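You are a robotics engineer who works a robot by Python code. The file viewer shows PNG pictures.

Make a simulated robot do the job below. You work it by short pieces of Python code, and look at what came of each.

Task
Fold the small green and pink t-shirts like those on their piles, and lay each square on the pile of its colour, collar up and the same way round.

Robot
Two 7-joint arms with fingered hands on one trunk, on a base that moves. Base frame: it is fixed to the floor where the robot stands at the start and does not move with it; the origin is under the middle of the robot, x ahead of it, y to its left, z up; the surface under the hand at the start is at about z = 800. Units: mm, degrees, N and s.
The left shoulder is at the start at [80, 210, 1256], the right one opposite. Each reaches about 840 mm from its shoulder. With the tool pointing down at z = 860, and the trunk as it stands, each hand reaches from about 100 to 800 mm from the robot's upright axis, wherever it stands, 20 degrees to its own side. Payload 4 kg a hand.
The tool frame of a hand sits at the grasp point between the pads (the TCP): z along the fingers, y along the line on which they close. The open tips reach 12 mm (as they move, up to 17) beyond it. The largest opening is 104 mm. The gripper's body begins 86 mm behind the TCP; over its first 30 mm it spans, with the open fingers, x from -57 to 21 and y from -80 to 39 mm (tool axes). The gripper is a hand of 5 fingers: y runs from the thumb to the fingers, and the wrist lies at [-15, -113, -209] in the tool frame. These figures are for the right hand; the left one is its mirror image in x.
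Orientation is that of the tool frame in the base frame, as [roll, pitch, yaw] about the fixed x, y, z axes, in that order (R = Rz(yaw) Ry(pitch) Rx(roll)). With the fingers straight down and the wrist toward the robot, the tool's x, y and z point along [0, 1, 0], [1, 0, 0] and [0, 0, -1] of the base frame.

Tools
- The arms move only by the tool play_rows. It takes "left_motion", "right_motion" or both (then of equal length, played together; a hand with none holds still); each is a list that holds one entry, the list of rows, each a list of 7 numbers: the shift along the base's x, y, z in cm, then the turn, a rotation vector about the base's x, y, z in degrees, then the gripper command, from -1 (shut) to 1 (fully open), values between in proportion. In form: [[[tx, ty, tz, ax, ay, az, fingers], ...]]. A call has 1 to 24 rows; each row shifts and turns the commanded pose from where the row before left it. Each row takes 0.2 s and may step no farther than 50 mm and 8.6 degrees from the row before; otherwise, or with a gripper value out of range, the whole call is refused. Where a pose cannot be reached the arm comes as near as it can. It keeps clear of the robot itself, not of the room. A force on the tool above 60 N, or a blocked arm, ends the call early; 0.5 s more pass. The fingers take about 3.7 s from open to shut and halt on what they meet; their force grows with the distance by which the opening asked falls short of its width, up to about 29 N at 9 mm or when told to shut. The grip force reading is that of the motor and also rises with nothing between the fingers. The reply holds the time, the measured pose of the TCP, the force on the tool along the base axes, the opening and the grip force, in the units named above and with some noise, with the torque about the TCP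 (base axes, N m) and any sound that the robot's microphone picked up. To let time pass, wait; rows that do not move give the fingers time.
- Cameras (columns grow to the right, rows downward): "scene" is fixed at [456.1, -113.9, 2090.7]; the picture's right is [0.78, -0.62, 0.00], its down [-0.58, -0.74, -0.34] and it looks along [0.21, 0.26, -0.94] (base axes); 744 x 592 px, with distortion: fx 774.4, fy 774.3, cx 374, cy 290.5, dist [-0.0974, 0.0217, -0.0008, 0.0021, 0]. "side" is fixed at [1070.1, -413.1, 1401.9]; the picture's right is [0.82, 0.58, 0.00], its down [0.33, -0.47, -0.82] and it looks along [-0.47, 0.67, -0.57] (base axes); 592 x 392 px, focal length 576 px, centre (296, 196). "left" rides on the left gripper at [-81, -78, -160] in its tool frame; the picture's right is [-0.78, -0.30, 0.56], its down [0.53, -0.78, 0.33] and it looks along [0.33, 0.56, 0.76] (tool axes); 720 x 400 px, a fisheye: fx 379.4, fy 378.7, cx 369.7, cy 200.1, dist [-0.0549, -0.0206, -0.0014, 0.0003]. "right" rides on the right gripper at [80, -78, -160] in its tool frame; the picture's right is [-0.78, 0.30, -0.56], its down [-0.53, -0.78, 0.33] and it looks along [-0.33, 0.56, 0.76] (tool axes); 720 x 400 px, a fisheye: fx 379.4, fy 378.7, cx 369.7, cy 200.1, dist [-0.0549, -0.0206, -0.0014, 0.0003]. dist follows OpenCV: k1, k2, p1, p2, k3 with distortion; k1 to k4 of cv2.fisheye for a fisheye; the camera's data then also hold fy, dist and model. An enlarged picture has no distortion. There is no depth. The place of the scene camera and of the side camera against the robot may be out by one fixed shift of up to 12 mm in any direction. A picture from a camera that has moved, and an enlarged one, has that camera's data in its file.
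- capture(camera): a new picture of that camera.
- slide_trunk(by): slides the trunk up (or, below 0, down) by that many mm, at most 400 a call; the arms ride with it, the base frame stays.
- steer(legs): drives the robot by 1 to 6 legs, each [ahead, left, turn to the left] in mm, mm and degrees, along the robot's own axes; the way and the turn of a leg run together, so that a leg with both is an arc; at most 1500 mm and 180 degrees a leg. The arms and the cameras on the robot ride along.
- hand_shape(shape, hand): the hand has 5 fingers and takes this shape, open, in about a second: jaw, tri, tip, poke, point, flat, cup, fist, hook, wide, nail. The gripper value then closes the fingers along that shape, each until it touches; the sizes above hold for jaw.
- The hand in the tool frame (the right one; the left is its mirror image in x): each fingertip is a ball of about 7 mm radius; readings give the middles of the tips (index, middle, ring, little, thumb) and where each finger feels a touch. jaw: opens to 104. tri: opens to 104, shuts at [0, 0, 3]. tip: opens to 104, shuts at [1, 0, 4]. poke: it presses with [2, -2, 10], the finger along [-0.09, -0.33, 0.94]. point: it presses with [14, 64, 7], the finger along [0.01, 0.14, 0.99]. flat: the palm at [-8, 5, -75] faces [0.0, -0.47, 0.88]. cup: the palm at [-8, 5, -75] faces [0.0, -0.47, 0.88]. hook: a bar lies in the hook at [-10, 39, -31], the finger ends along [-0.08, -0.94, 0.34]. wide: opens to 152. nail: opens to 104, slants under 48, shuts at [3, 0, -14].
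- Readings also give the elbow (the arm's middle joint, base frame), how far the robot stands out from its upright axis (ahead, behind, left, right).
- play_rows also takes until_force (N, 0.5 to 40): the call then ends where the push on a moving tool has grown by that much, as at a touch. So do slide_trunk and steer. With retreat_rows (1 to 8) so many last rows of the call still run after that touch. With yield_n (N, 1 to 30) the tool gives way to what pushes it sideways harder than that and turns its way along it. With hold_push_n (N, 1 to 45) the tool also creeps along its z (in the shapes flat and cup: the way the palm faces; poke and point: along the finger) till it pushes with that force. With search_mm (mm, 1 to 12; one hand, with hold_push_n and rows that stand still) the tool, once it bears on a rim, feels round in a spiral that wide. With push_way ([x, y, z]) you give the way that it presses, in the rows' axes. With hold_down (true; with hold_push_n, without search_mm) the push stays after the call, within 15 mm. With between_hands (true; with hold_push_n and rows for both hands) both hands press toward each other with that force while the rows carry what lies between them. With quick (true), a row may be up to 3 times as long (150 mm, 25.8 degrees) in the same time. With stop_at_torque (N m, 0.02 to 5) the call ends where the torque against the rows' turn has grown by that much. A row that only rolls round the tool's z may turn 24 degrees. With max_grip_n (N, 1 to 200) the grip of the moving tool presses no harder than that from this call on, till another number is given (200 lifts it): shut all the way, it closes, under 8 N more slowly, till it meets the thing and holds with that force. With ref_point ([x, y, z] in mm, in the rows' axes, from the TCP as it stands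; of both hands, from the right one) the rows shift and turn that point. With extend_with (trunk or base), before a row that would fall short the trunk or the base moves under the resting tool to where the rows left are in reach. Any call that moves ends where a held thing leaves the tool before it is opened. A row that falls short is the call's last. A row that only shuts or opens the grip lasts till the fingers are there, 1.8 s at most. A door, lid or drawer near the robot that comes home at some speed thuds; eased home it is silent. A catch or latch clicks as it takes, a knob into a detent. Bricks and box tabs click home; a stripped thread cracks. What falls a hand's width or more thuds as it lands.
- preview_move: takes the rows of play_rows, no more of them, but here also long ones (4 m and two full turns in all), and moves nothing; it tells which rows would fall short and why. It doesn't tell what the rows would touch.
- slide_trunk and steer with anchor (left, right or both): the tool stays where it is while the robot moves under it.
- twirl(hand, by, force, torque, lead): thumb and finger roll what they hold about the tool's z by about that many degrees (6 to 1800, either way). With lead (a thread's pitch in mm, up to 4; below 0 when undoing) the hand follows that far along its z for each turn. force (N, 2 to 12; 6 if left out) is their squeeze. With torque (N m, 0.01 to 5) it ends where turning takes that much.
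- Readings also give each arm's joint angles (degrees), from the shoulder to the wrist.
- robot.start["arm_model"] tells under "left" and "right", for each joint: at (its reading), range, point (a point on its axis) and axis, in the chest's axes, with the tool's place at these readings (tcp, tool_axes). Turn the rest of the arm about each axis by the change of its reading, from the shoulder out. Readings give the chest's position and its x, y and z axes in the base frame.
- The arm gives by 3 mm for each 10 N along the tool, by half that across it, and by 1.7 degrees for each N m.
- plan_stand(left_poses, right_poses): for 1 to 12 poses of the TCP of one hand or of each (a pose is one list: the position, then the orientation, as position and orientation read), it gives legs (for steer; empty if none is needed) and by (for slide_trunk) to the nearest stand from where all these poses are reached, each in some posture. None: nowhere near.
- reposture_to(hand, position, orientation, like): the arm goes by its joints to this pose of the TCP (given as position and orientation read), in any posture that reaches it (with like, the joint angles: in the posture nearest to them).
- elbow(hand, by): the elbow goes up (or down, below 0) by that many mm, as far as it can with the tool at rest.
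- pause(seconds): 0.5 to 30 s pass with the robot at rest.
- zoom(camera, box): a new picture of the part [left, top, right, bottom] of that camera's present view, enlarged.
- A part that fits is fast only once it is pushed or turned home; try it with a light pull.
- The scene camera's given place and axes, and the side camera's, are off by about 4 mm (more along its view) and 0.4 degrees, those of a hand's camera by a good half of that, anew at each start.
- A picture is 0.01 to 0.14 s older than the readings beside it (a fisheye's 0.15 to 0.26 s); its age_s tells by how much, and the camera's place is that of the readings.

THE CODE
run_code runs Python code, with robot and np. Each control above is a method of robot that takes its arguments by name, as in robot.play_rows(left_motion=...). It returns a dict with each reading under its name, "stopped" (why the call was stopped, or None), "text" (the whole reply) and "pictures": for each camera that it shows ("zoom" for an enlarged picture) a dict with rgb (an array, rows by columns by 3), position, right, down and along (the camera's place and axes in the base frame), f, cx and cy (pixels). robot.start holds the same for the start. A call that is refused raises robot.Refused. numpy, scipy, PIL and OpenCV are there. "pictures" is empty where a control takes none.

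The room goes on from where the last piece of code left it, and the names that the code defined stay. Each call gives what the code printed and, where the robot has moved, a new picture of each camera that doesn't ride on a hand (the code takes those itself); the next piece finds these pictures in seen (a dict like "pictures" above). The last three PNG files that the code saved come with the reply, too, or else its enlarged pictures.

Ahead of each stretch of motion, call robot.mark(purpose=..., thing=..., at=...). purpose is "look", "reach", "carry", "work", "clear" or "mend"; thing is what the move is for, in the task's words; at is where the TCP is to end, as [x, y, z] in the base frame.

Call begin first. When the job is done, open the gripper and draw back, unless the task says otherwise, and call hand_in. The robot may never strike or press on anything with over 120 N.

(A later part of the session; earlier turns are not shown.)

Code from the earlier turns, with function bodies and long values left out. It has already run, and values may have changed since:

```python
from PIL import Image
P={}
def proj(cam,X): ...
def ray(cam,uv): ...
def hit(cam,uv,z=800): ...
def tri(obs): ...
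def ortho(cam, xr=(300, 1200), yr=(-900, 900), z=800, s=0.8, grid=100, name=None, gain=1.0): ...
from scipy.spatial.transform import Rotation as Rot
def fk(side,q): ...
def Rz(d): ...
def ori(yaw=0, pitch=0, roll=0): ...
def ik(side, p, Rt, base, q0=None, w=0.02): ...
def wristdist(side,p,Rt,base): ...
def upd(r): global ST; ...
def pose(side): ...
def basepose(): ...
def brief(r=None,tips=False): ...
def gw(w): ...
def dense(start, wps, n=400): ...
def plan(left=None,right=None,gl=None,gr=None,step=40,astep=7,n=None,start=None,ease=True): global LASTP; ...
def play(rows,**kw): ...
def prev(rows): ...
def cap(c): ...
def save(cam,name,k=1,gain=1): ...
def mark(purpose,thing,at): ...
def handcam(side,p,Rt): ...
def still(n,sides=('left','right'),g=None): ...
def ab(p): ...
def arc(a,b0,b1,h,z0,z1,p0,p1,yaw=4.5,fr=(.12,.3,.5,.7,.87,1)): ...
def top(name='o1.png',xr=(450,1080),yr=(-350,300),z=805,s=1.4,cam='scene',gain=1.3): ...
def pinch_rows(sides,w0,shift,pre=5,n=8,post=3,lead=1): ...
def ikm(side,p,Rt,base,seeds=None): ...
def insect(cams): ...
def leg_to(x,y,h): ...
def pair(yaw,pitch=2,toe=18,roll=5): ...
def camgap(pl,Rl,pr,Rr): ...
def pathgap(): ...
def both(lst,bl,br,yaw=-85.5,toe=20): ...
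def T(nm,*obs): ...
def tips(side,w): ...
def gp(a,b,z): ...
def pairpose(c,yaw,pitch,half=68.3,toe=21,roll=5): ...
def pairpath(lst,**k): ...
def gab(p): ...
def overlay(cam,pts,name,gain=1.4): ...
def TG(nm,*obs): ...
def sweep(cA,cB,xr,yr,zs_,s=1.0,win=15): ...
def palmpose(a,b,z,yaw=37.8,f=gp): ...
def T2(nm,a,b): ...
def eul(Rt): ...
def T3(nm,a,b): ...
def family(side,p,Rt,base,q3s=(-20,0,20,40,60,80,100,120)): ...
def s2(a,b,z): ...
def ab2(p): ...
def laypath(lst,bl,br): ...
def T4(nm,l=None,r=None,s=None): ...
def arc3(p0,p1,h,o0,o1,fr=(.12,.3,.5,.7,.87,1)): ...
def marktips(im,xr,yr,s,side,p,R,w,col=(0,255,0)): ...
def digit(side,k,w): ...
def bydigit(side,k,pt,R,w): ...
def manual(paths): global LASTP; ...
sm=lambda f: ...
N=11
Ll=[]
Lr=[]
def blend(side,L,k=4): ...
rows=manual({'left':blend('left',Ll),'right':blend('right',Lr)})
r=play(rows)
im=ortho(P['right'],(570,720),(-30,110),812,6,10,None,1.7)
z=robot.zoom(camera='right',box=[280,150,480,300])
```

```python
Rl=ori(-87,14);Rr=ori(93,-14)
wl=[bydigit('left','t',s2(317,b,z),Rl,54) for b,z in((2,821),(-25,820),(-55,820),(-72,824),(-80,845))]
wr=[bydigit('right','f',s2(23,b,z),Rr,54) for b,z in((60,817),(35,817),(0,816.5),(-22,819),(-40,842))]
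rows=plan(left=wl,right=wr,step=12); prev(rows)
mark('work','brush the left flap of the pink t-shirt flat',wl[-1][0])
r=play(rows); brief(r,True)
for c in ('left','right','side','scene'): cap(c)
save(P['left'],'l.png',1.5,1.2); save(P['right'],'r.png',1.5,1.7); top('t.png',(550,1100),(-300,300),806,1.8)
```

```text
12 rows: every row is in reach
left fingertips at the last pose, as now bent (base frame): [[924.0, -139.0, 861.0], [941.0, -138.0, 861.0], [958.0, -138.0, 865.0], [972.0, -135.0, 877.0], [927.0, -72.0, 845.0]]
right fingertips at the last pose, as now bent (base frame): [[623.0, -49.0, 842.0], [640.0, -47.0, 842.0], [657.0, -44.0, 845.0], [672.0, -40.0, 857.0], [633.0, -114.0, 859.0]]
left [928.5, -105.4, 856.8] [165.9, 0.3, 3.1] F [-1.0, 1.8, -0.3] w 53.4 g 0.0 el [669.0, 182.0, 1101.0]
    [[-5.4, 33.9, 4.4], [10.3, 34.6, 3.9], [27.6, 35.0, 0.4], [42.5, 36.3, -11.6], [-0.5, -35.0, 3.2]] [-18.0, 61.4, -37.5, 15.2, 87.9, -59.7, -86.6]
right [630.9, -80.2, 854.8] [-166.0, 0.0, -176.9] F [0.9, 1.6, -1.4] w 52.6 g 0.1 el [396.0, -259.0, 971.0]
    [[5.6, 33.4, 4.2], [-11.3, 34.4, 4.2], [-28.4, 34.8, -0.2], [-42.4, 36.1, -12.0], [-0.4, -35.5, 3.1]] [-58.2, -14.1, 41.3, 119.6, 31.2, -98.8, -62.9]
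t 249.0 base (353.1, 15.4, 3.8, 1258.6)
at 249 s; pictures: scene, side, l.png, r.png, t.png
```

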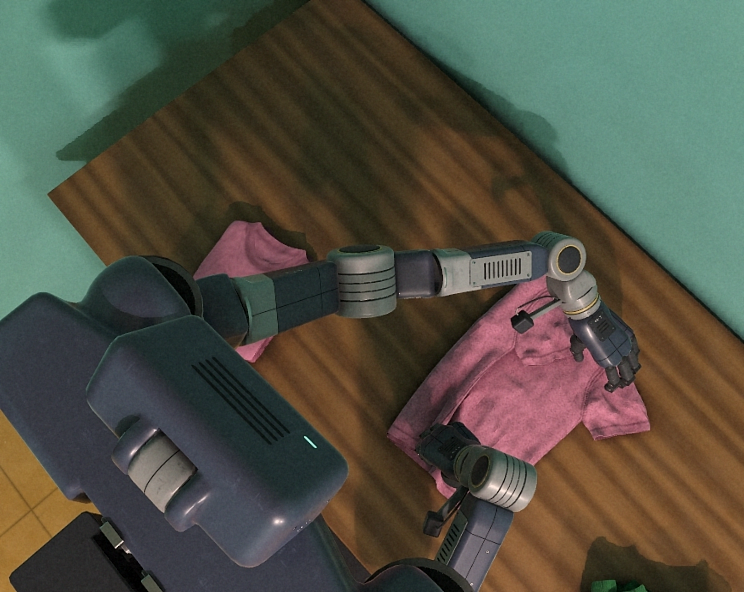

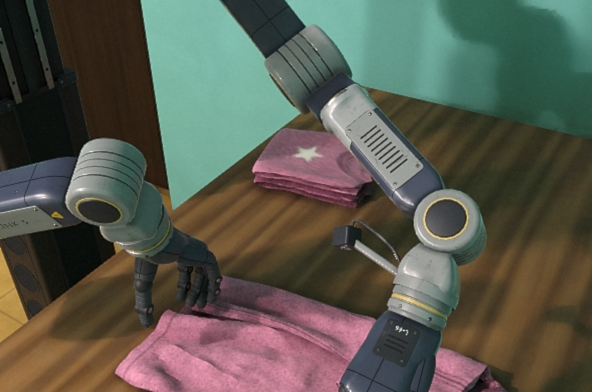

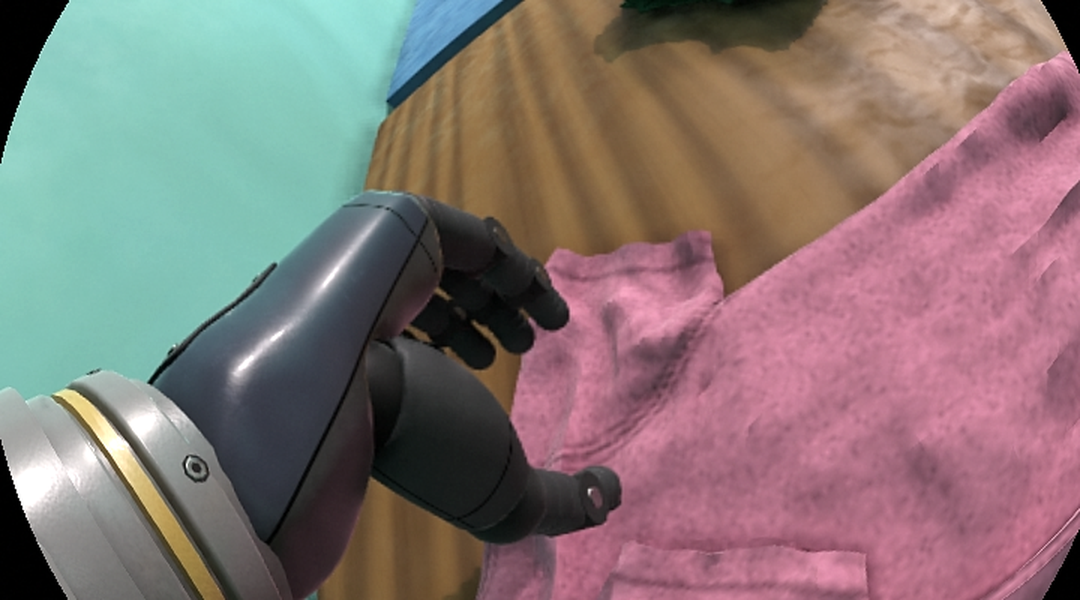

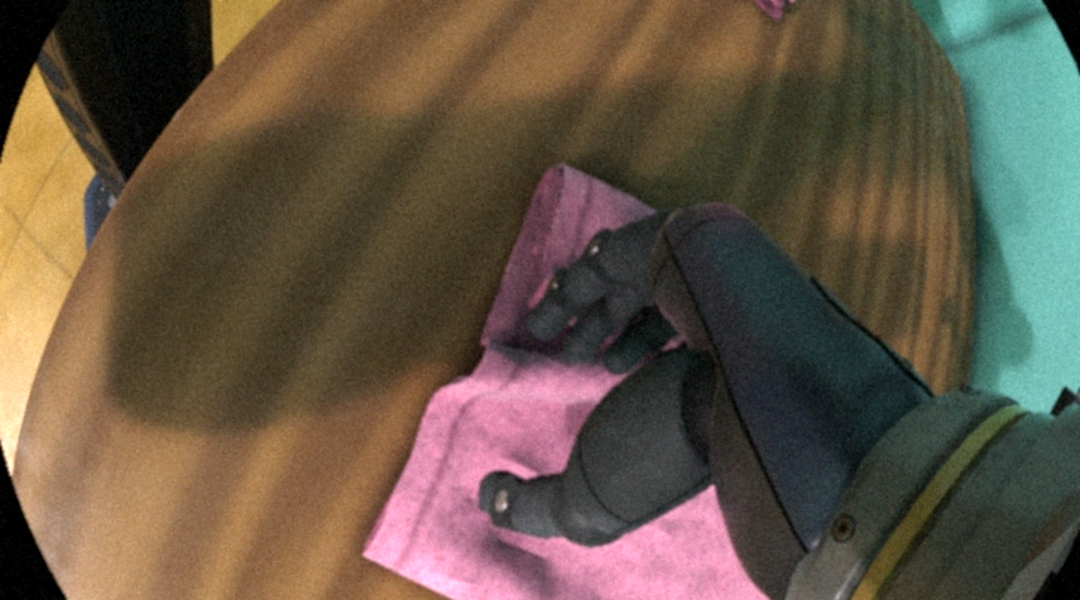

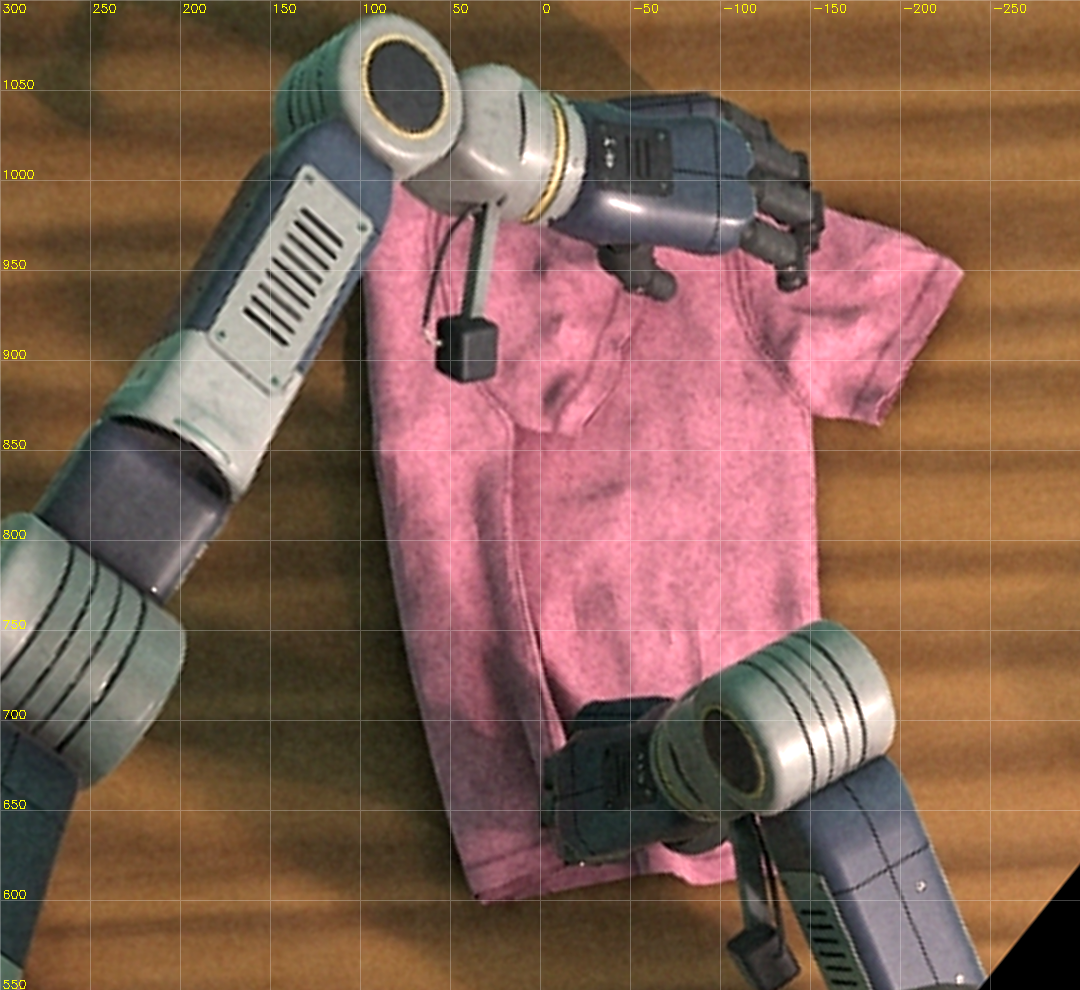

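```python
z=robot.zoom(camera='side',box=[100,230,400,392]); Image.fromarray(z['pictures']['zoom']['rgb']).save('s.png')
z=robot.zoom(camera='right',box=[230,90,500,380]); Image.fromarray(np.clip(z['pictures']['zoom']['rgb']*1.5,0,255).astype(np.uint8)).save('z.png')
z=robot.zoom(camera='scene',box=[370,330,560,530]); Image.fromarray(np.clip(z['pictures']['zoom']['rgb']*1.3,0,255).astype(np.uint8)).save('t.png')
```

```text
at 249 s; pictures: s.png, z.png, t.png
```

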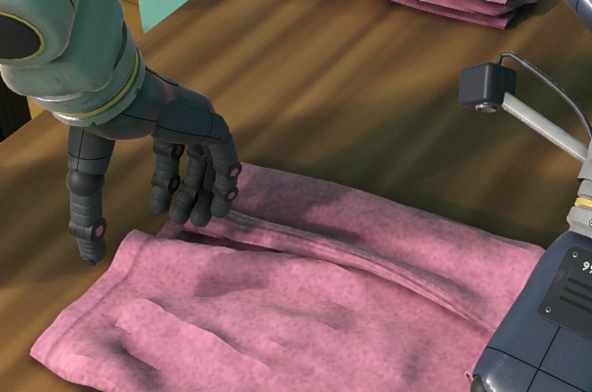

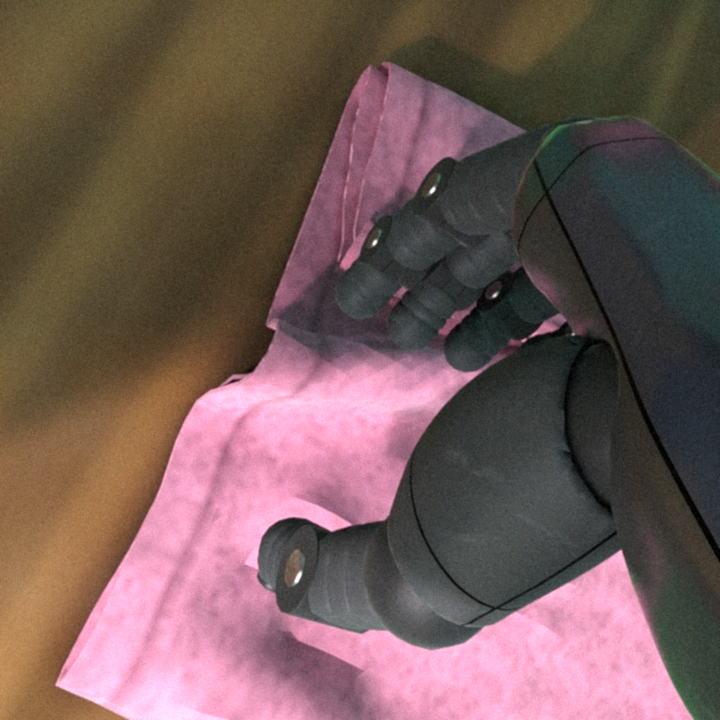

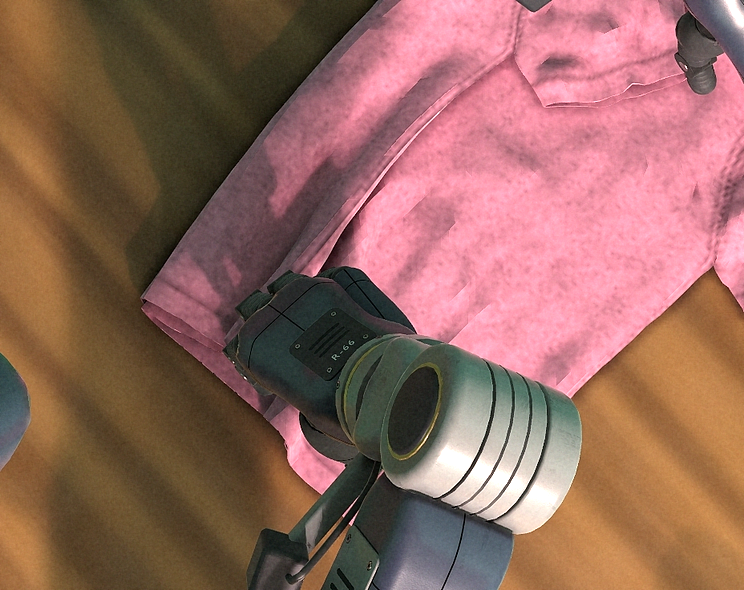

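```python
zr=robot.zoom(camera='right',box=[230,90,500,380])['pictures']['zoom']
for n,uv,zz in(('fold corner',(380,65),805),('flap end low',(343,265),807),('flap hem mid',(355,200),807),('valley',(268,325),802),('ridge',(200,400),822),('R corner',(57,686),803),('flapback',(380,215),815)):
    print(n,hit(zr,uv,zz),ab2(hit(zr,uv,zz)))
zs=robot.zoom(camera='side',box=[100,230,400,392])['pictures']['zoom']
for uv in((235,212),(300,228),(380,257),(450,300),(495,335)):
    print([np.round(hit(zs,uv,zz)[:2]) for zz in(812,820,828)])
zc=robot.zoom(camera='scene',box=[370,330,560,530])['pictures']['zoom']
for uv in((295,275),(330,215),(380,155),(440,105),(312,275),(350,210),(142,300)):
    print([np.round(hit(zc,uv,zz)[:2]) for zz in(812,820,828)])
im=ortho(P['right'],(570,720),(-180,60),808,4,20,None,1.7); Image.fromarray(im).save('r.png')
```

```text
fold corner [600.9  29.4 805. ] [-3.6 37.9]
flap end low [624.2 -34.8 807. ] [ 16.6 -27.5]
flap hem mid [616.8 -15.2 807. ] [10.2 -7.5]
valley [615.5 -62.1 802. ] [  6.5 -54.3]
ridge [605.  -93.5 822. ] [ -5.5 -85.1]
R corner [ 617.6 -166.9  803. ] [   3.5 -159.1]
flapback [623.6 -17.8 815. ] [ 16.8 -10.5]
[array([643.,   4.]), array([649.,  -1.]), array([655.,  -7.])]
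[array([691.,  19.]), array([696.,  13.]), array([701.,   7.])]
[array([753.,  29.]), array([758.,  23.]), array([762.,  17.])]
[array([813.,  25.]), array([817.,  19.]), array([820.,  13.])]
[array([852.,  18.]), array([855.,  12.]), array([858.,   6.])]
[array([678.,  -8.]), array([677.,  -9.]), array([675., -10.])]
[array([716.,   6.]), array([714.,   5.]), array([713.,   4.])]
[array([761.,  14.]), array([759.,  14.]), array([758.,  13.])]
[array([808.,  15.]), array([806.,  14.]), array([804.,  14.])]
[array([686., -14.]), array([684., -15.]), array([683., -16.])]
[array([727.,   1.]), array([725.,   0.]), array([723.,  -1.])]
[array([601.,  35.]), array([600.,  34.]), array([599.,  33.])]
at 249 s; pictures: r.png
```

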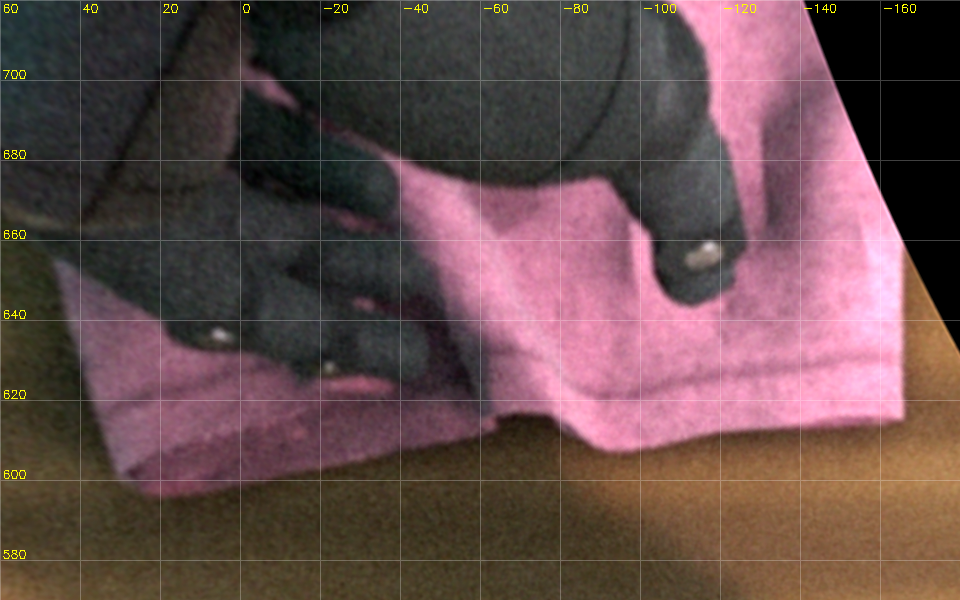

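```python
Rr=ori(97,0)
p_on=np.array([630,8,822.])
mark('mend','pink t-shirt: pushed-in hem corner and curled flap edge',p_on)
rows=plan(right=[(np.array([630,-45,862.]),ori(95,-8)),(np.array([630,0,855.]),Rr),(p_on,Rr)],gr=gw(5),n=11); prev(rows)
r=play(rows); brief(r,True)
cap('right'); save(P['right'],'r.png',1.5,1.7)
z=robot.zoom(camera='side',box=[100,230,400,392]); Image.fromarray(z['pictures']['zoom']['rgb']).save('s.png')
```

```text
11 rows: every row is in reach
right fingertips at the last pose, as now bent (base frame): [[620.0, 42.0, 817.0], [637.0, 44.0, 817.0], [653.0, 47.0, 821.0], [668.0, 50.0, 833.0], [634.0, -26.0, 818.0]]
left [928.4, -105.5, 856.6] [165.9, 0.3, 3.1] F [-1.0, 1.8, -0.3] w 53.4 g 0.0 el [669.0, 182.0, 1101.0]
    [[-5.4, 33.9, 4.4], [10.3, 34.6, 3.9], [27.6, 35.0, 0.4], [42.5, 36.3, -11.6], [-0.5, -35.0, 3.2]] [-18.0, 61.4, -37.5, 15.1, 87.9, -59.6, -86.6]
right [629.9, 8.5, 820.7] [-179.9, 0.0, -173.2] F [-0.7, 0.8, 0.7] w 6.6 g 0.0 el [403.0, -252.0, 968.0]
    [[6.4, 8.4, 3.3], [-10.9, 10.3, 3.9], [-26.7, 10.4, 0.2], [-42.7, 11.9, -11.2], [-0.1, -10.4, 3.5]] [-58.7, -11.9, 34.2, 108.1, 40.3, -82.9, -66.2]
t 251.5 base (353.1, 15.4, 3.8, 1258.6)
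at 252 s; pictures: scene, side, r.png, s.png
```

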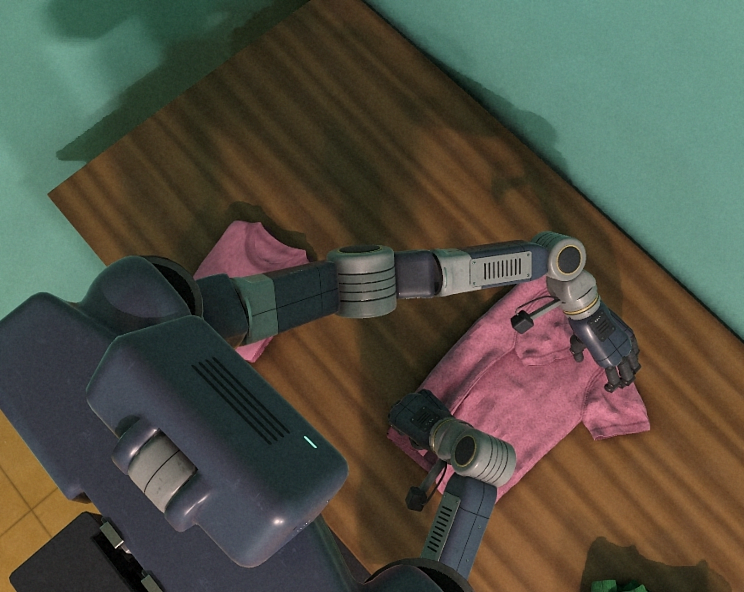

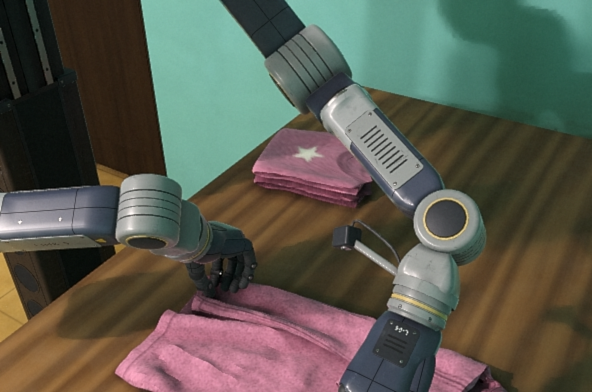

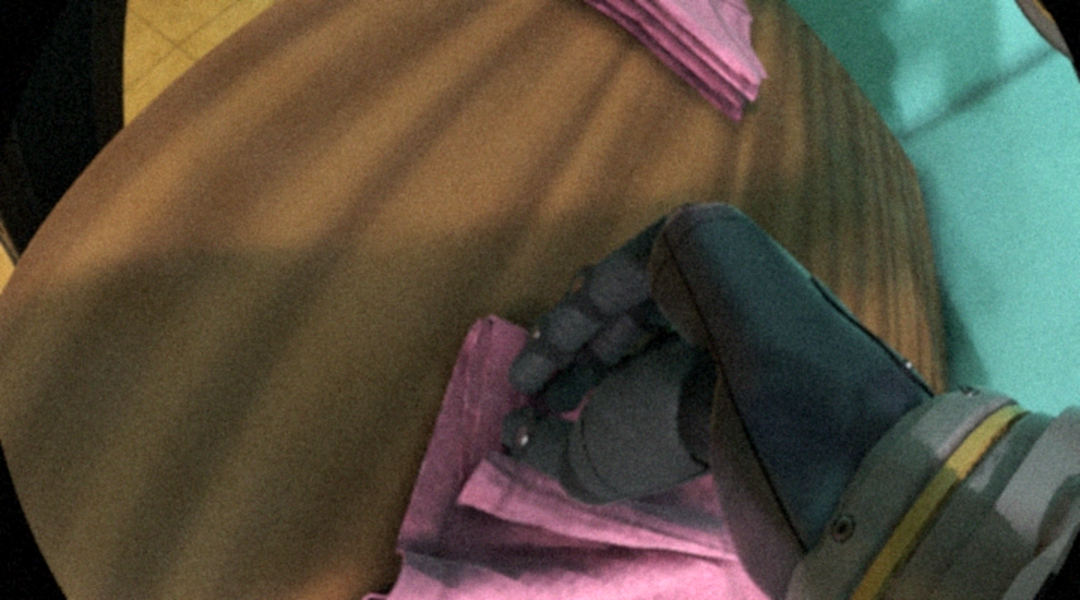

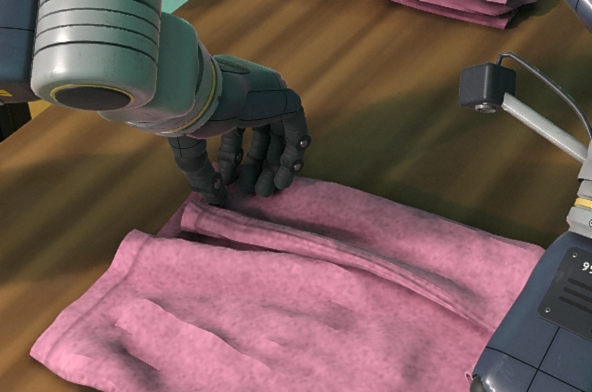

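```python
d=np.array([np.cos(np.radians(97)),np.sin(np.radians(97))])*-11.5/10/18
rws=[[0,0,0,0,0,0,gw(5)] for i in range(4)]+[[float(d[0]),float(d[1]),0,0,0,0,gw(5+99*(i+1)/18)] for i in range(18)]+[[0,0,0,0,0,0,1.0]]*2
mark('mend','pink t-shirt: spread the hem corner and flap edge flat',[631,-3,814])
r=play({'right_motion':[rws]},hold_push_n=4,push_way=[0,0,-1]); brief(r,True)
for c in ('right','scene'): cap(c)
save(P['right'],'r.png',1.5,1.7); top('t.png',(550,1100),(-300,300),806,1.8)
z=robot.zoom(camera='side',box=[100,230,400,392]); Image.fromarray(z['pictures']['zoom']['rgb']).save('s.png')
```

```text
left [928.3, -106.3, 856.6] [165.9, 0.3, 3.1] F [-0.7, 1.4, 0.4] w 53.4 g 0.2 el [669.0, 181.0, 1102.0]
    [[-5.4, 33.9, 4.4], [10.3, 34.6, 3.9], [27.6, 35.0, 0.4], [42.5, 36.3, -11.6], [-0.5, -35.0, 3.2]] [-18.2, 61.6, -37.4, 14.7, 88.0, -59.6, -86.8]
right [631.5, -1.9, 811.2] [179.8, 0.1, -173.3] F [0.6, 1.0, 4.0] w 93.1 g 0.0 el [398.0, -257.0, 970.0]
    [[6.2, 58.3, 2.9], [-10.7, 59.2, 3.0], [-28.8, 59.8, 0.3], [-42.8, 56.3, -18.8], [0.7, -55.4, 1.0]] [-57.3, -13.3, 34.5, 106.9, 41.9, -81.7, -69.0]
t 267.7 base (353.1, 15.4, 3.8, 1258.6)
at 271 s; pictures: scene, side, r.png, t.png, s.png
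```

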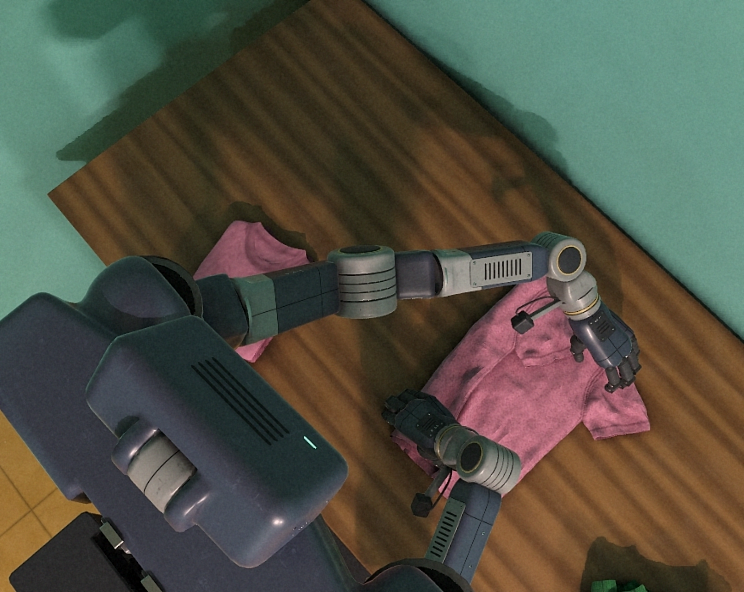

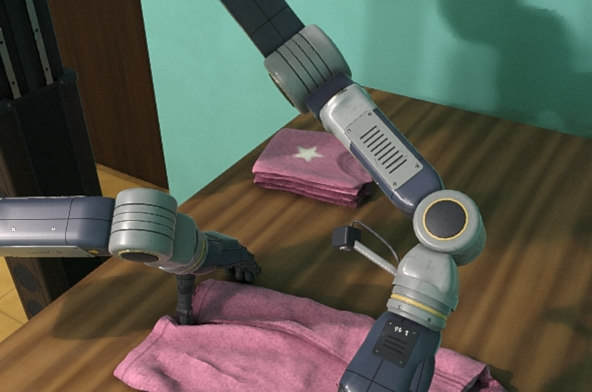

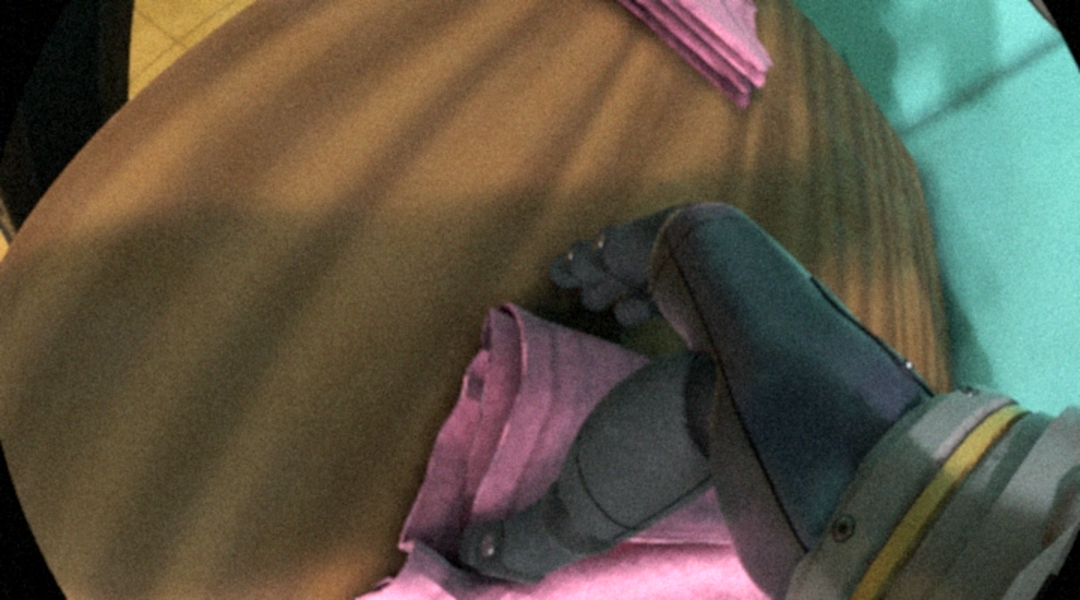

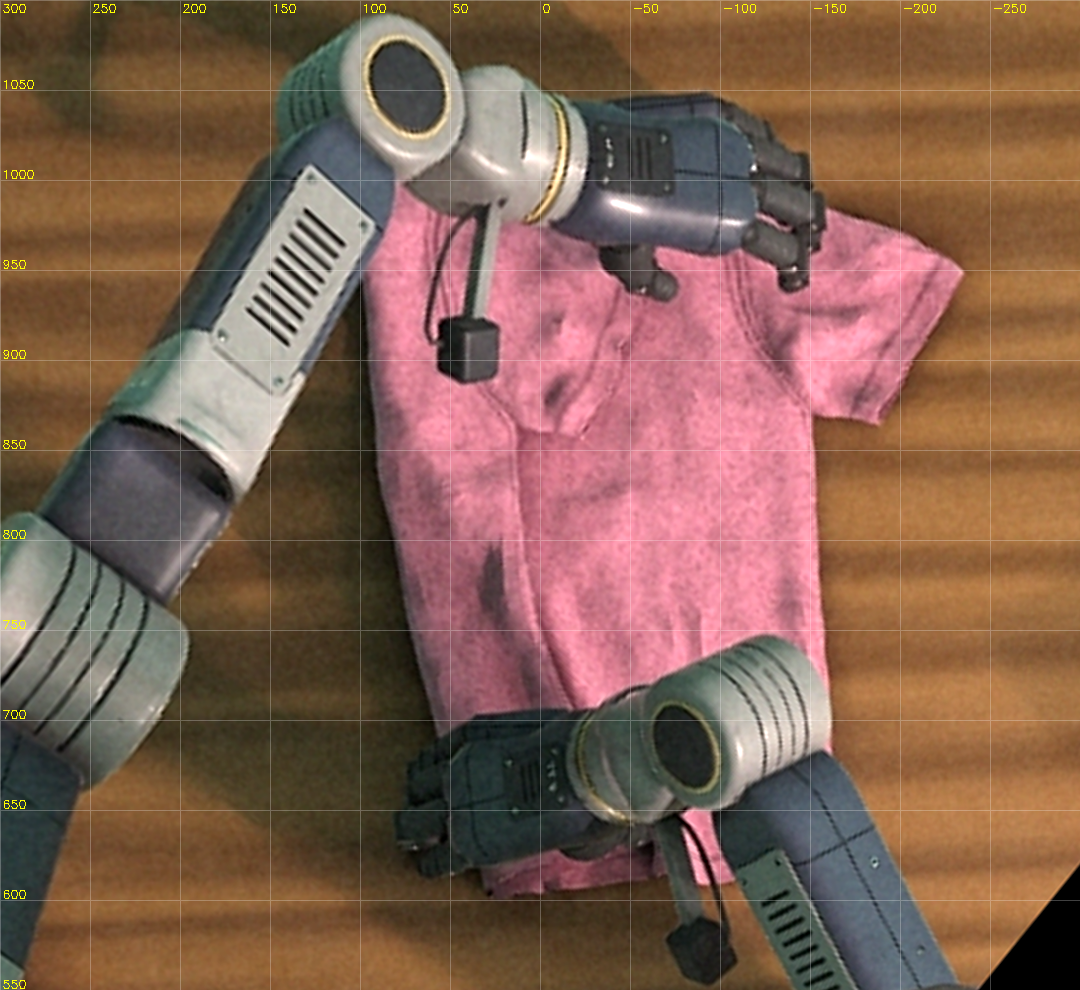

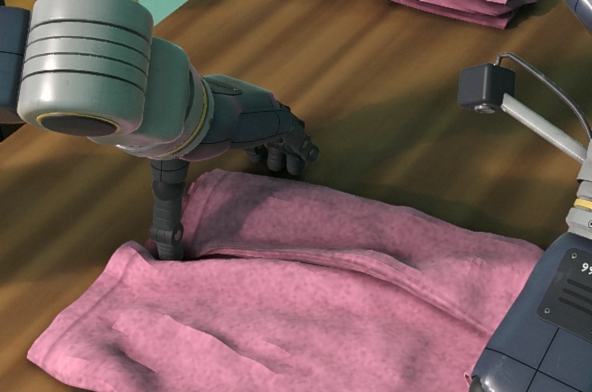

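```python
p,R=pose('right'); th=p+R@np.array([0.7,-55.4,1.0]); print(th)
L=[]
for i in range(9):
    f=sm((i+1)/9); Q=ori(97,5*min(1,(i+1)/3))
    L.append((th+np.array([-4,36,0])*f-Q@np.array([0.7,-55.4,1.0]),Q,1.0))
rows=manual({'right':L}); prev(rows)
mark('mend','pink t-shirt: draw the ridge out of the hem',L[-1][0])
r=play(rows); brief(r,True)
for c in ('right','scene'): cap(c)
save(P['right'],'r.png',1.5,1.7); top('t.png',(550,1100),(-300,300),806,1.8)
z=robot.zoom(camera='side',box=[100,230,400,392]); Image.fromarray(z['pictures']['zoom']['rgb']).save('s.png')
```

```text
[637.3 -57.  810. ]
9 rows: every row is in reach
right fingertips at the last pose, as now bent (base frame): [[614.0, 91.0, 815.0], [631.0, 93.0, 814.0], [648.0, 96.0, 817.0], [663.0, 94.0, 837.0], [633.0, -22.0, 808.0]]
left [928.5, -106.2, 856.5] [165.9, 0.3, 3.1] F [-0.7, 1.4, 0.3] w 53.4 g 0.0 el [669.0, 181.0, 1102.0]
    [[-5.4, 33.9, 4.4], [10.3, 34.6, 3.9], [27.6, 35.0, 0.4], [42.5, 36.3, -11.6], [-0.5, -35.0, 3.2]] [-18.2, 61.6, -37.4, 14.7, 88.0, -59.6, -86.8]
right [627.8, 33.3, 814.6] [175.7, -0.2, -172.9] F [-0.7, -3.5, 3.8] w 93.9 g 0.0 el [405.0, -248.0, 967.0]
    [[6.2, 58.3, 2.9], [-10.7, 59.2, 3.0], [-28.8, 59.8, 0.3], [-42.8, 56.3, -18.8], [-0.6, -56.1, 1.4]] [-57.9, -11.0, 31.8, 104.8, 43.7, -78.6, -67.9]
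t 274.9 base (353.1, 15.4, 3.8, 1258.5)
at 278 s; pictures: scene, side, r.png, t.png, s.png
```

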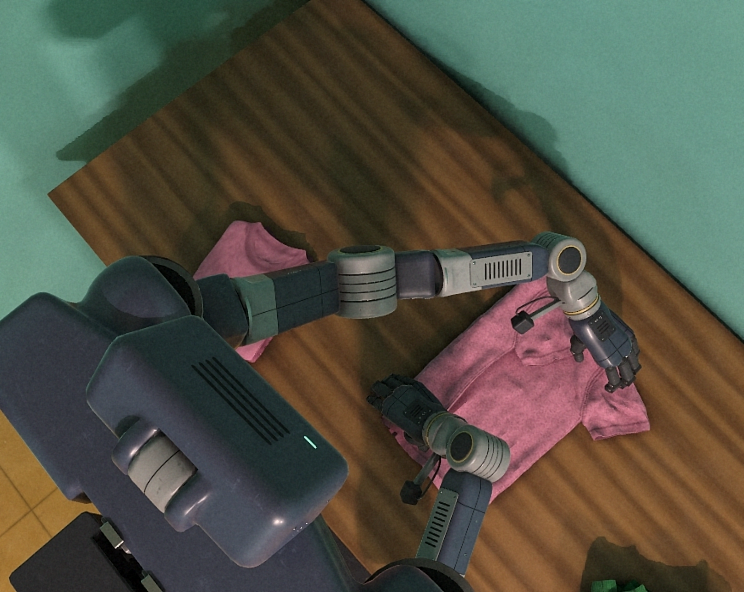

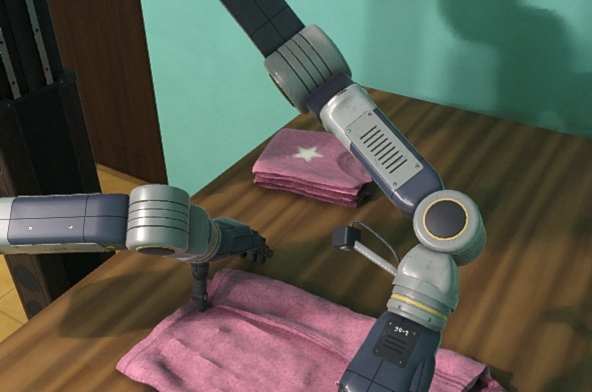

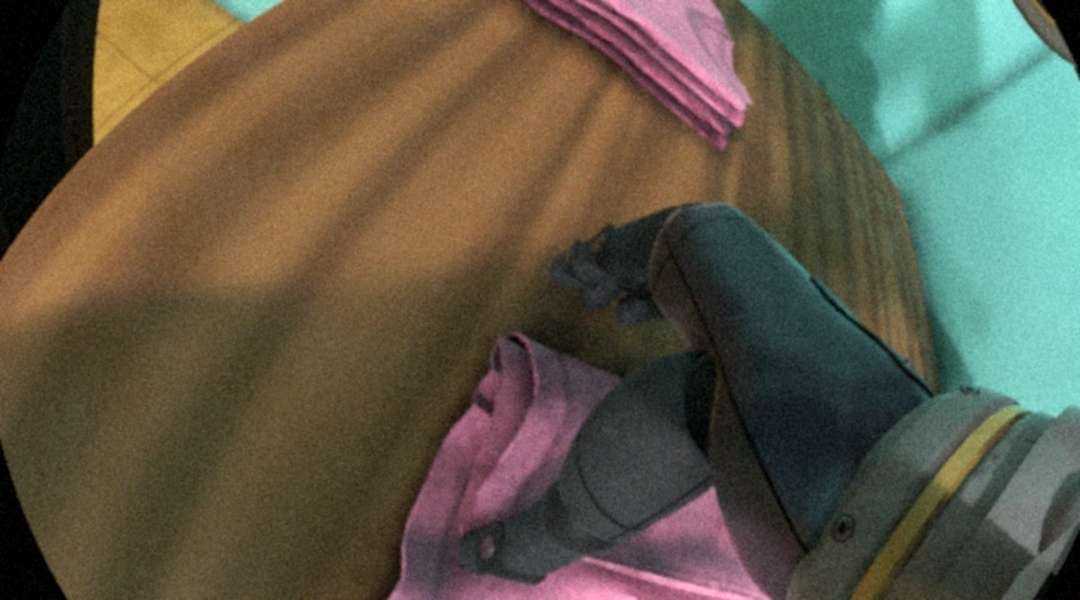

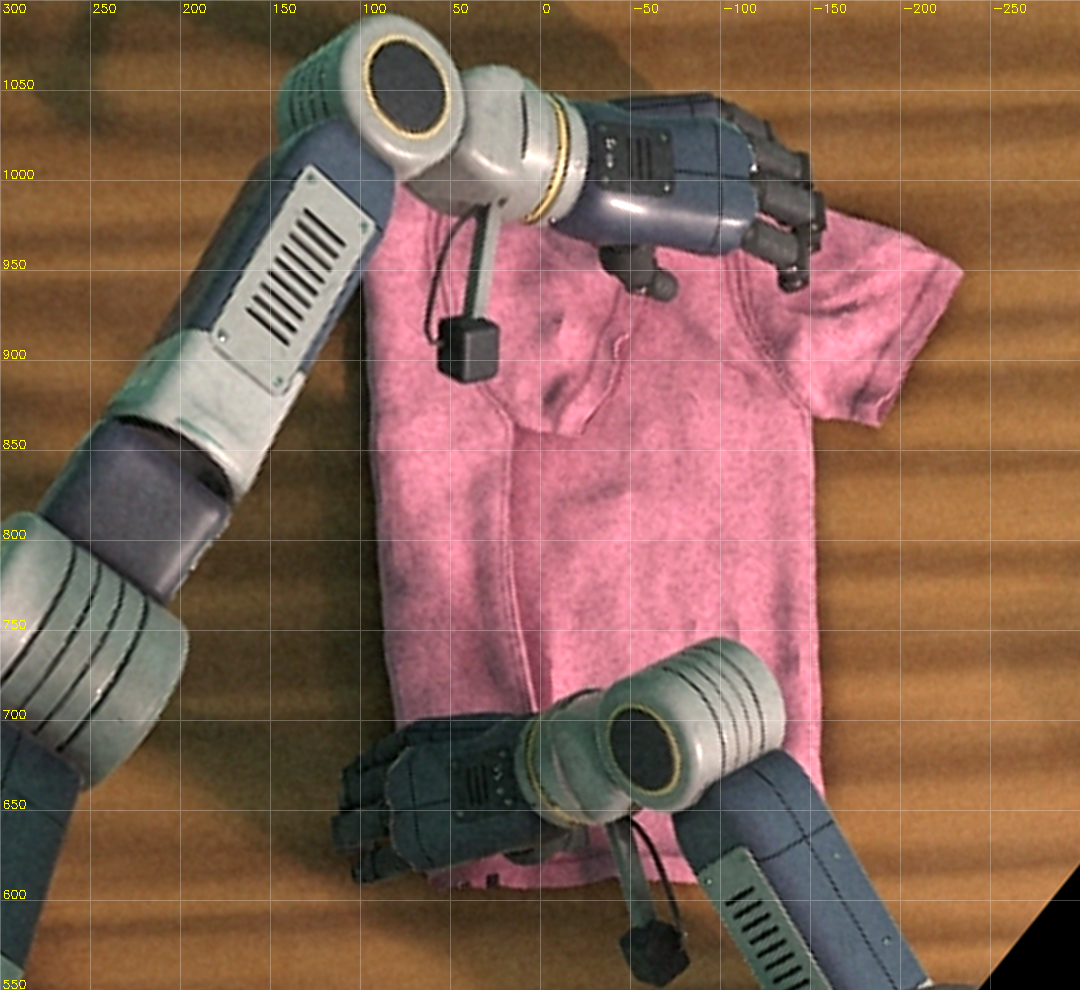

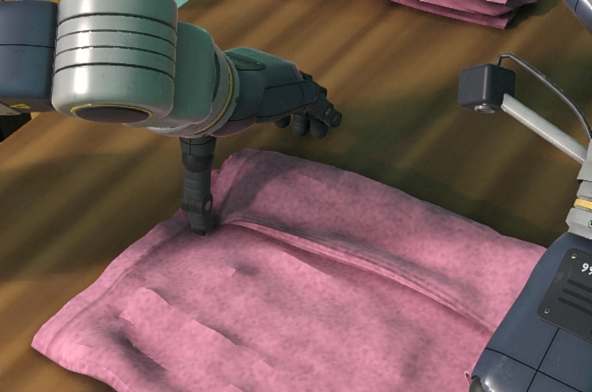

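```python
A=np.array
wr=[(A([628,30,862.]),ori(96,3)),(A([640,-90,905.]),ori(94)),(A([745,-225,915.]),ori(93)),(A([880,-222,900.]),ori(93)),(A([933,-201,866.]),ori(93))]
wl=[(A([925,-92,884.]),ori(-87,10)),(A([900,-15,912.]),ori(-87,4)),(A([800,25,920.]),ori(-87)),(A([690,-45,903.]),ori(-87)),(A([633,-145,866.]),ori(-87))]
rows=plan(left=wl,right=wr,gl=gw(43),gr=lambda f: 1.0 if f<.1 else gw(46),step=38); prev(rows); print(pathgap(),np.linalg.norm(LASTP['left'][0]-LASTP['right'][0],axis=1).round())
```

```text
18 rows: right hand would fall short: row 12, 13, 14, 15, 16, 17, 18 (row 12: joint 1 at its end (1 is at the shoulder); short by 24.0 mm and 0.0 degrees; another posture of the arm reaches the last pose; with extend_with the robot looks for a place from which the rows are in reach)
left fingertips at the last pose, as now bent (base frame): [[628.0, -178.0, 862.0], [645.0, -177.0, 862.0], [662.0, -177.0, 866.0], [676.0, -178.0, 878.0], [631.0, -109.0, 863.0]]
right fingertips at the last pose, as now bent (base frame): [[923.0, -142.0, 862.0], [940.0, -141.0, 861.0], [957.0, -139.0, 864.0], [972.0, -142.0, 884.0], [935.0, -257.0, 863.0]]
296.39393107827345 [334. 331. 322. 303. 282. 272. 268. 262. 260. 261. 258. 245. 236. 244.
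 260. 275. 290. 300. 305.]
at 280 s; pictures: scene, side
```

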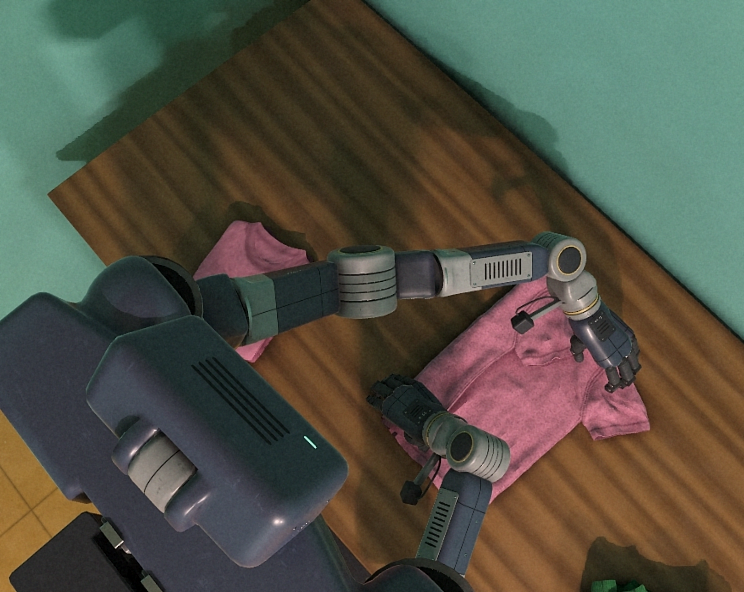

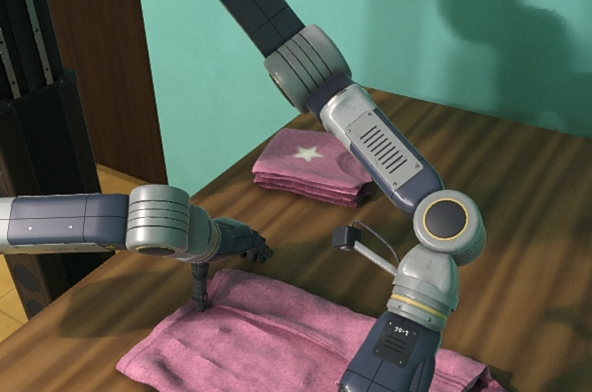

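```python
bp=basepose(); print(bp)
for p in ([933,-201,866],[933,-201,815],[925,5,840],[745,-225,915]):
    print(p); family('right',A(p,float),ori(93),bp,q3s=(-40,-20,0,20,40,60,80,100))
def tryr(w,n=16):
    rows=plan(right=w,n=n); print(robot.preview_move(**rows)['text'].split('\n')[0])
tryr([(A([628,30,862.]),ori(96,3)),(A([660,-90,900.]),ori(94)),(A([790,-190,900.]),ori(93)),(A([933,-201,866.]),ori(93))])
tryr([(A([628,30,862.]),ori(96,3)),(A([660,-90,900.]),ori(80)),(A([790,-210,900.]),ori(70)),(A([933,-201,866.]),ori(93))])
tryr([(A([628,30,862.]),ori(96,3)),(A([660,-90,900.]),ori(80)),(A([790,-210,900.]),ori(60)),(A([933,-201,866.]),ori(75))])
tryr([(A([628,30,862.]),ori(96,3)),(A([660,-90,900.]),ori(94,15)),(A([790,-210,900.]),ori(93,20)),(A([933,-201,866.]),ori(93))])
tryr([(A([628,30,862.]),ori(96,3)),(A([660,-90,900.]),ori(94,0,-10)),(A([790,-210,900.]),ori(93,0,-20)),(A([933,-201,866.]),ori(93))])
```

```text
(353.1, 15.4, 3.8, 1258.5)
[933, -201, 866]
   -40 0 [ 31.  55. -40.  39.  68. -91. -97.] [ 653. -308. 1074.]
   -20 0 [ 25.  52. -20.  39.  52. -96. -99.] [ 656. -276. 1059.]
   0 0 [  18.   51.    0.   39.   36. -100. -103.] [ 663. -242. 1055.]
   20 0 [  11.   52.   20.   39.   19. -103. -108.] [ 672. -210. 1059.]
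   40 0 [   4.   55.   40.   39.    1. -104. -114.] [ 685. -179. 1074.]
   60 0 [  -0.   60.   60.   39.  -17. -103. -121.] [ 700. -154. 1099.]
   80 0 [  -3.   66.   80.   39.  -37. -100. -127.] [ 716. -139. 1133.]
   100 0 [  -3.   73.  100.   39.  -58.  -95. -131.] [ 732. -137. 1174.]
[933, -201, 815]
   -40 0 [  28.   54.  -40.   29.   69.  -85. -104.] [ 658. -296. 1071.]
   -20 0 [  23.   52.  -20.   29.   52.  -89. -106.] [ 659. -270. 1060.]
   0 0 [  18.   51.    0.   29.   35.  -92. -109.] [ 664. -242. 1056.]
   20 0 [  12.   52.   20.   29.   18.  -94. -113.] [ 672. -216. 1060.]
   40 0 [   7.   54.   40.   29.    1.  -95. -117.] [ 683. -192. 1071.]
   60 0 [   4.   58.   60.   29.  -18.  -94. -122.] [ 697. -173. 1091.]
   80 0 [   2.   62.   80.   29.  -37.  -92. -126.] [ 711. -162. 1117.]
   100 0 [   2.   67.  100.   29.  -57.  -88. -130.] [ 726. -161. 1147.]
[925, 5, 840]
   -40 0 [  9.  50. -40.  42.  66. -76. -79.] [ 668. -222. 1056.]
   -20 0 [  2.  47. -20.  42.  51. -81. -82.] [ 657. -190. 1042.]
   0 0 [ -6.  46.   0.  42.  37. -85. -86.] [ 650. -157. 1038.]
   20 0 [-13.  47.  20.  42.  22. -88. -91.] [ 646. -122. 1043.]
   40 0 [-20.  50.  40.  42.   7. -89. -97.] [ 646.  -89. 1056.]
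   60 0 [ -25.   55.   60.   42.  -10.  -89. -103.] [ 651.  -58. 1080.]
   80 0 [ -28.   62.   80.   42.  -28.  -87. -110.] [ 662.  -35. 1115.]
   100 0 [ -28.   69.  100.   42.  -47.  -82. -116.] [ 678.  -25. 1157.]
[745, -225, 915]
   -40 17 [  63.   27.  -46.   94.   62. -113.  -84.] [ 501. -305.  986.]
   -20 42 [  52.   21.  -31.   95.   52. -113.  -89.] [ 501. -264.  972.]
   0 56 [  33.   14.   -7.   99.   41. -113.  -95.] [ 492. -217.  962.]
   20 64 [  13.   10.   15.  103.   36. -113.  -99.] [ 483. -190.  960.]
   40 69 [  -6.    9.   36.  105.   33. -113. -102.] [ 476. -173.  960.]
   60 74 [ -24.    8.   56.  108.   31. -113. -104.] [ 467. -161.  960.]
   80 79 [ -44.    5.   76.  112.   33. -113. -104.] [ 449. -160.  959.]
   100 0 [-100.  -48.  100.   95.   85.  -94.  -77.] [ 482. -408. 1054.]
right hand would fall short: row 11, 12, 13, 14, 15, 16 (row 11: joint 1 at its end (1 is at the shoulder); short by 22.0 mm and 0.0 degrees; another posture of the arm reaches the last pose; with extend_with the robot looks for a place from which the rows are in reach)
every row is in reach
every row is in reach
right hand would fall short: row 12, 13, 14, 15, 16 (row 12: joint 1 at its end (1 is at the shoulder); short by 28.0 mm and 4.0 degrees; another posture of the arm reaches the last pose; with extend_with the robot looks for a place from which the rows are in reach)
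every row is in reach
at 283 s; pictures: scene, side
```

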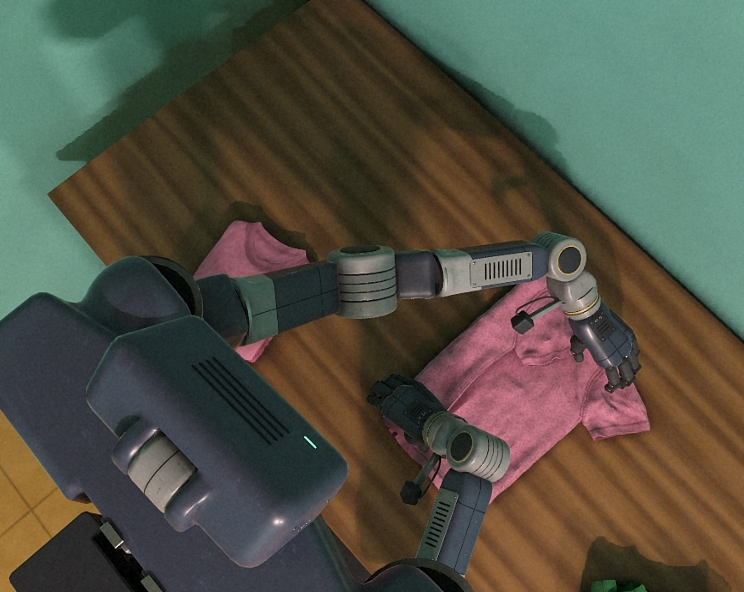

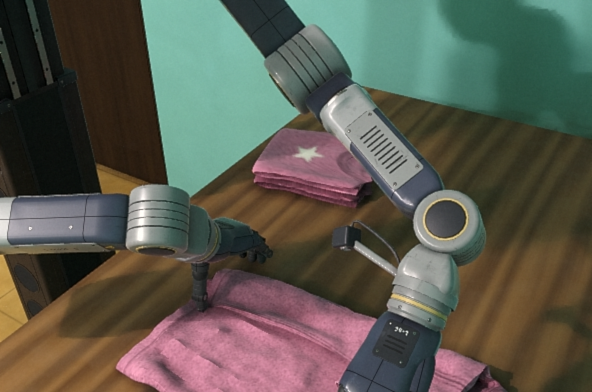

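```python
wr=[(A([628,30,860.]),ori(96,3)),(A([660,-80,892.]),ori(88,0,-10)),(A([770,-205,900.]),ori(78,0,-16)),(A([885,-218,890.]),ori(86,0,-8)),(A([933,-201,866.]),ori(93))]
wl=[(A([925,-92,882.]),ori(-87,10)),(A([905,-15,905.]),ori(-87,4)),(A([810,35,910.]),ori(-87,0,5)),(A([690,-40,895.]),ori(-87,0,3)),(A([633,-145,866.]),ori(-87))]
wr2=wr+[(A([933,-190,812.]),ori(93)),(A([929,-90,880.]),ori(93,-9)),(A([925,5,840.]),ori(93,-18)),(A([925,95,850.]),ori(93,14))]
wl2=wl+[(A([633,-125,812.]),ori(-87)),(A([632,-100,850.]),ori(-87,10)),(A([630,-65,832.]),ori(-87,20)),(A([628,0,835.]),ori(-87,-10))]
rows=plan(left=wl2,right=wr2,step=45,ease=False); prev(rows)
rows=plan(left=wl,right=wr,gl=gw(43),gr=lambda f: 1.0 if f<.1 else gw(46),step=38); prev(rows); print(pathgap(),np.linalg.norm(LASTP['left'][0]-LASTP['right'][0],axis=1).round())
```

```text
29 rows: every row is in reach
left fingertips at the last pose, as now bent (base frame): [[623.0, -32.0, 825.0], [640.0, -31.0, 825.0], [657.0, -32.0, 829.0], [671.0, -34.0, 840.0], [626.0, 36.0, 838.0]]
right fingertips at the last pose, as now bent (base frame): [[915.0, 153.0, 860.0], [932.0, 154.0, 859.0], [949.0, 155.0, 863.0], [964.0, 148.0, 881.0], [926.0, 41.0, 834.0]]
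18 rows: every row is in reach
left fingertips at the last pose, as now bent (base frame): [[628.0, -178.0, 862.0], [645.0, -178.0, 862.0], [662.0, -178.0, 866.0], [676.0, -178.0, 878.0], [631.0, -109.0, 863.0]]
right fingertips at the last pose, as now bent (base frame): [[923.0, -142.0, 862.0], [940.0, -141.0, 861.0], [957.0, -139.0, 865.0], [972.0, -142.0, 885.0], [934.0, -257.0, 864.0]]
296.5301010833474 [334. 330. 321. 299. 273. 257. 246. 238. 237. 242. 243. 238. 239. 251.
 266. 279. 291. 301. 305.]
at 286 s; pictures: scene, side
```

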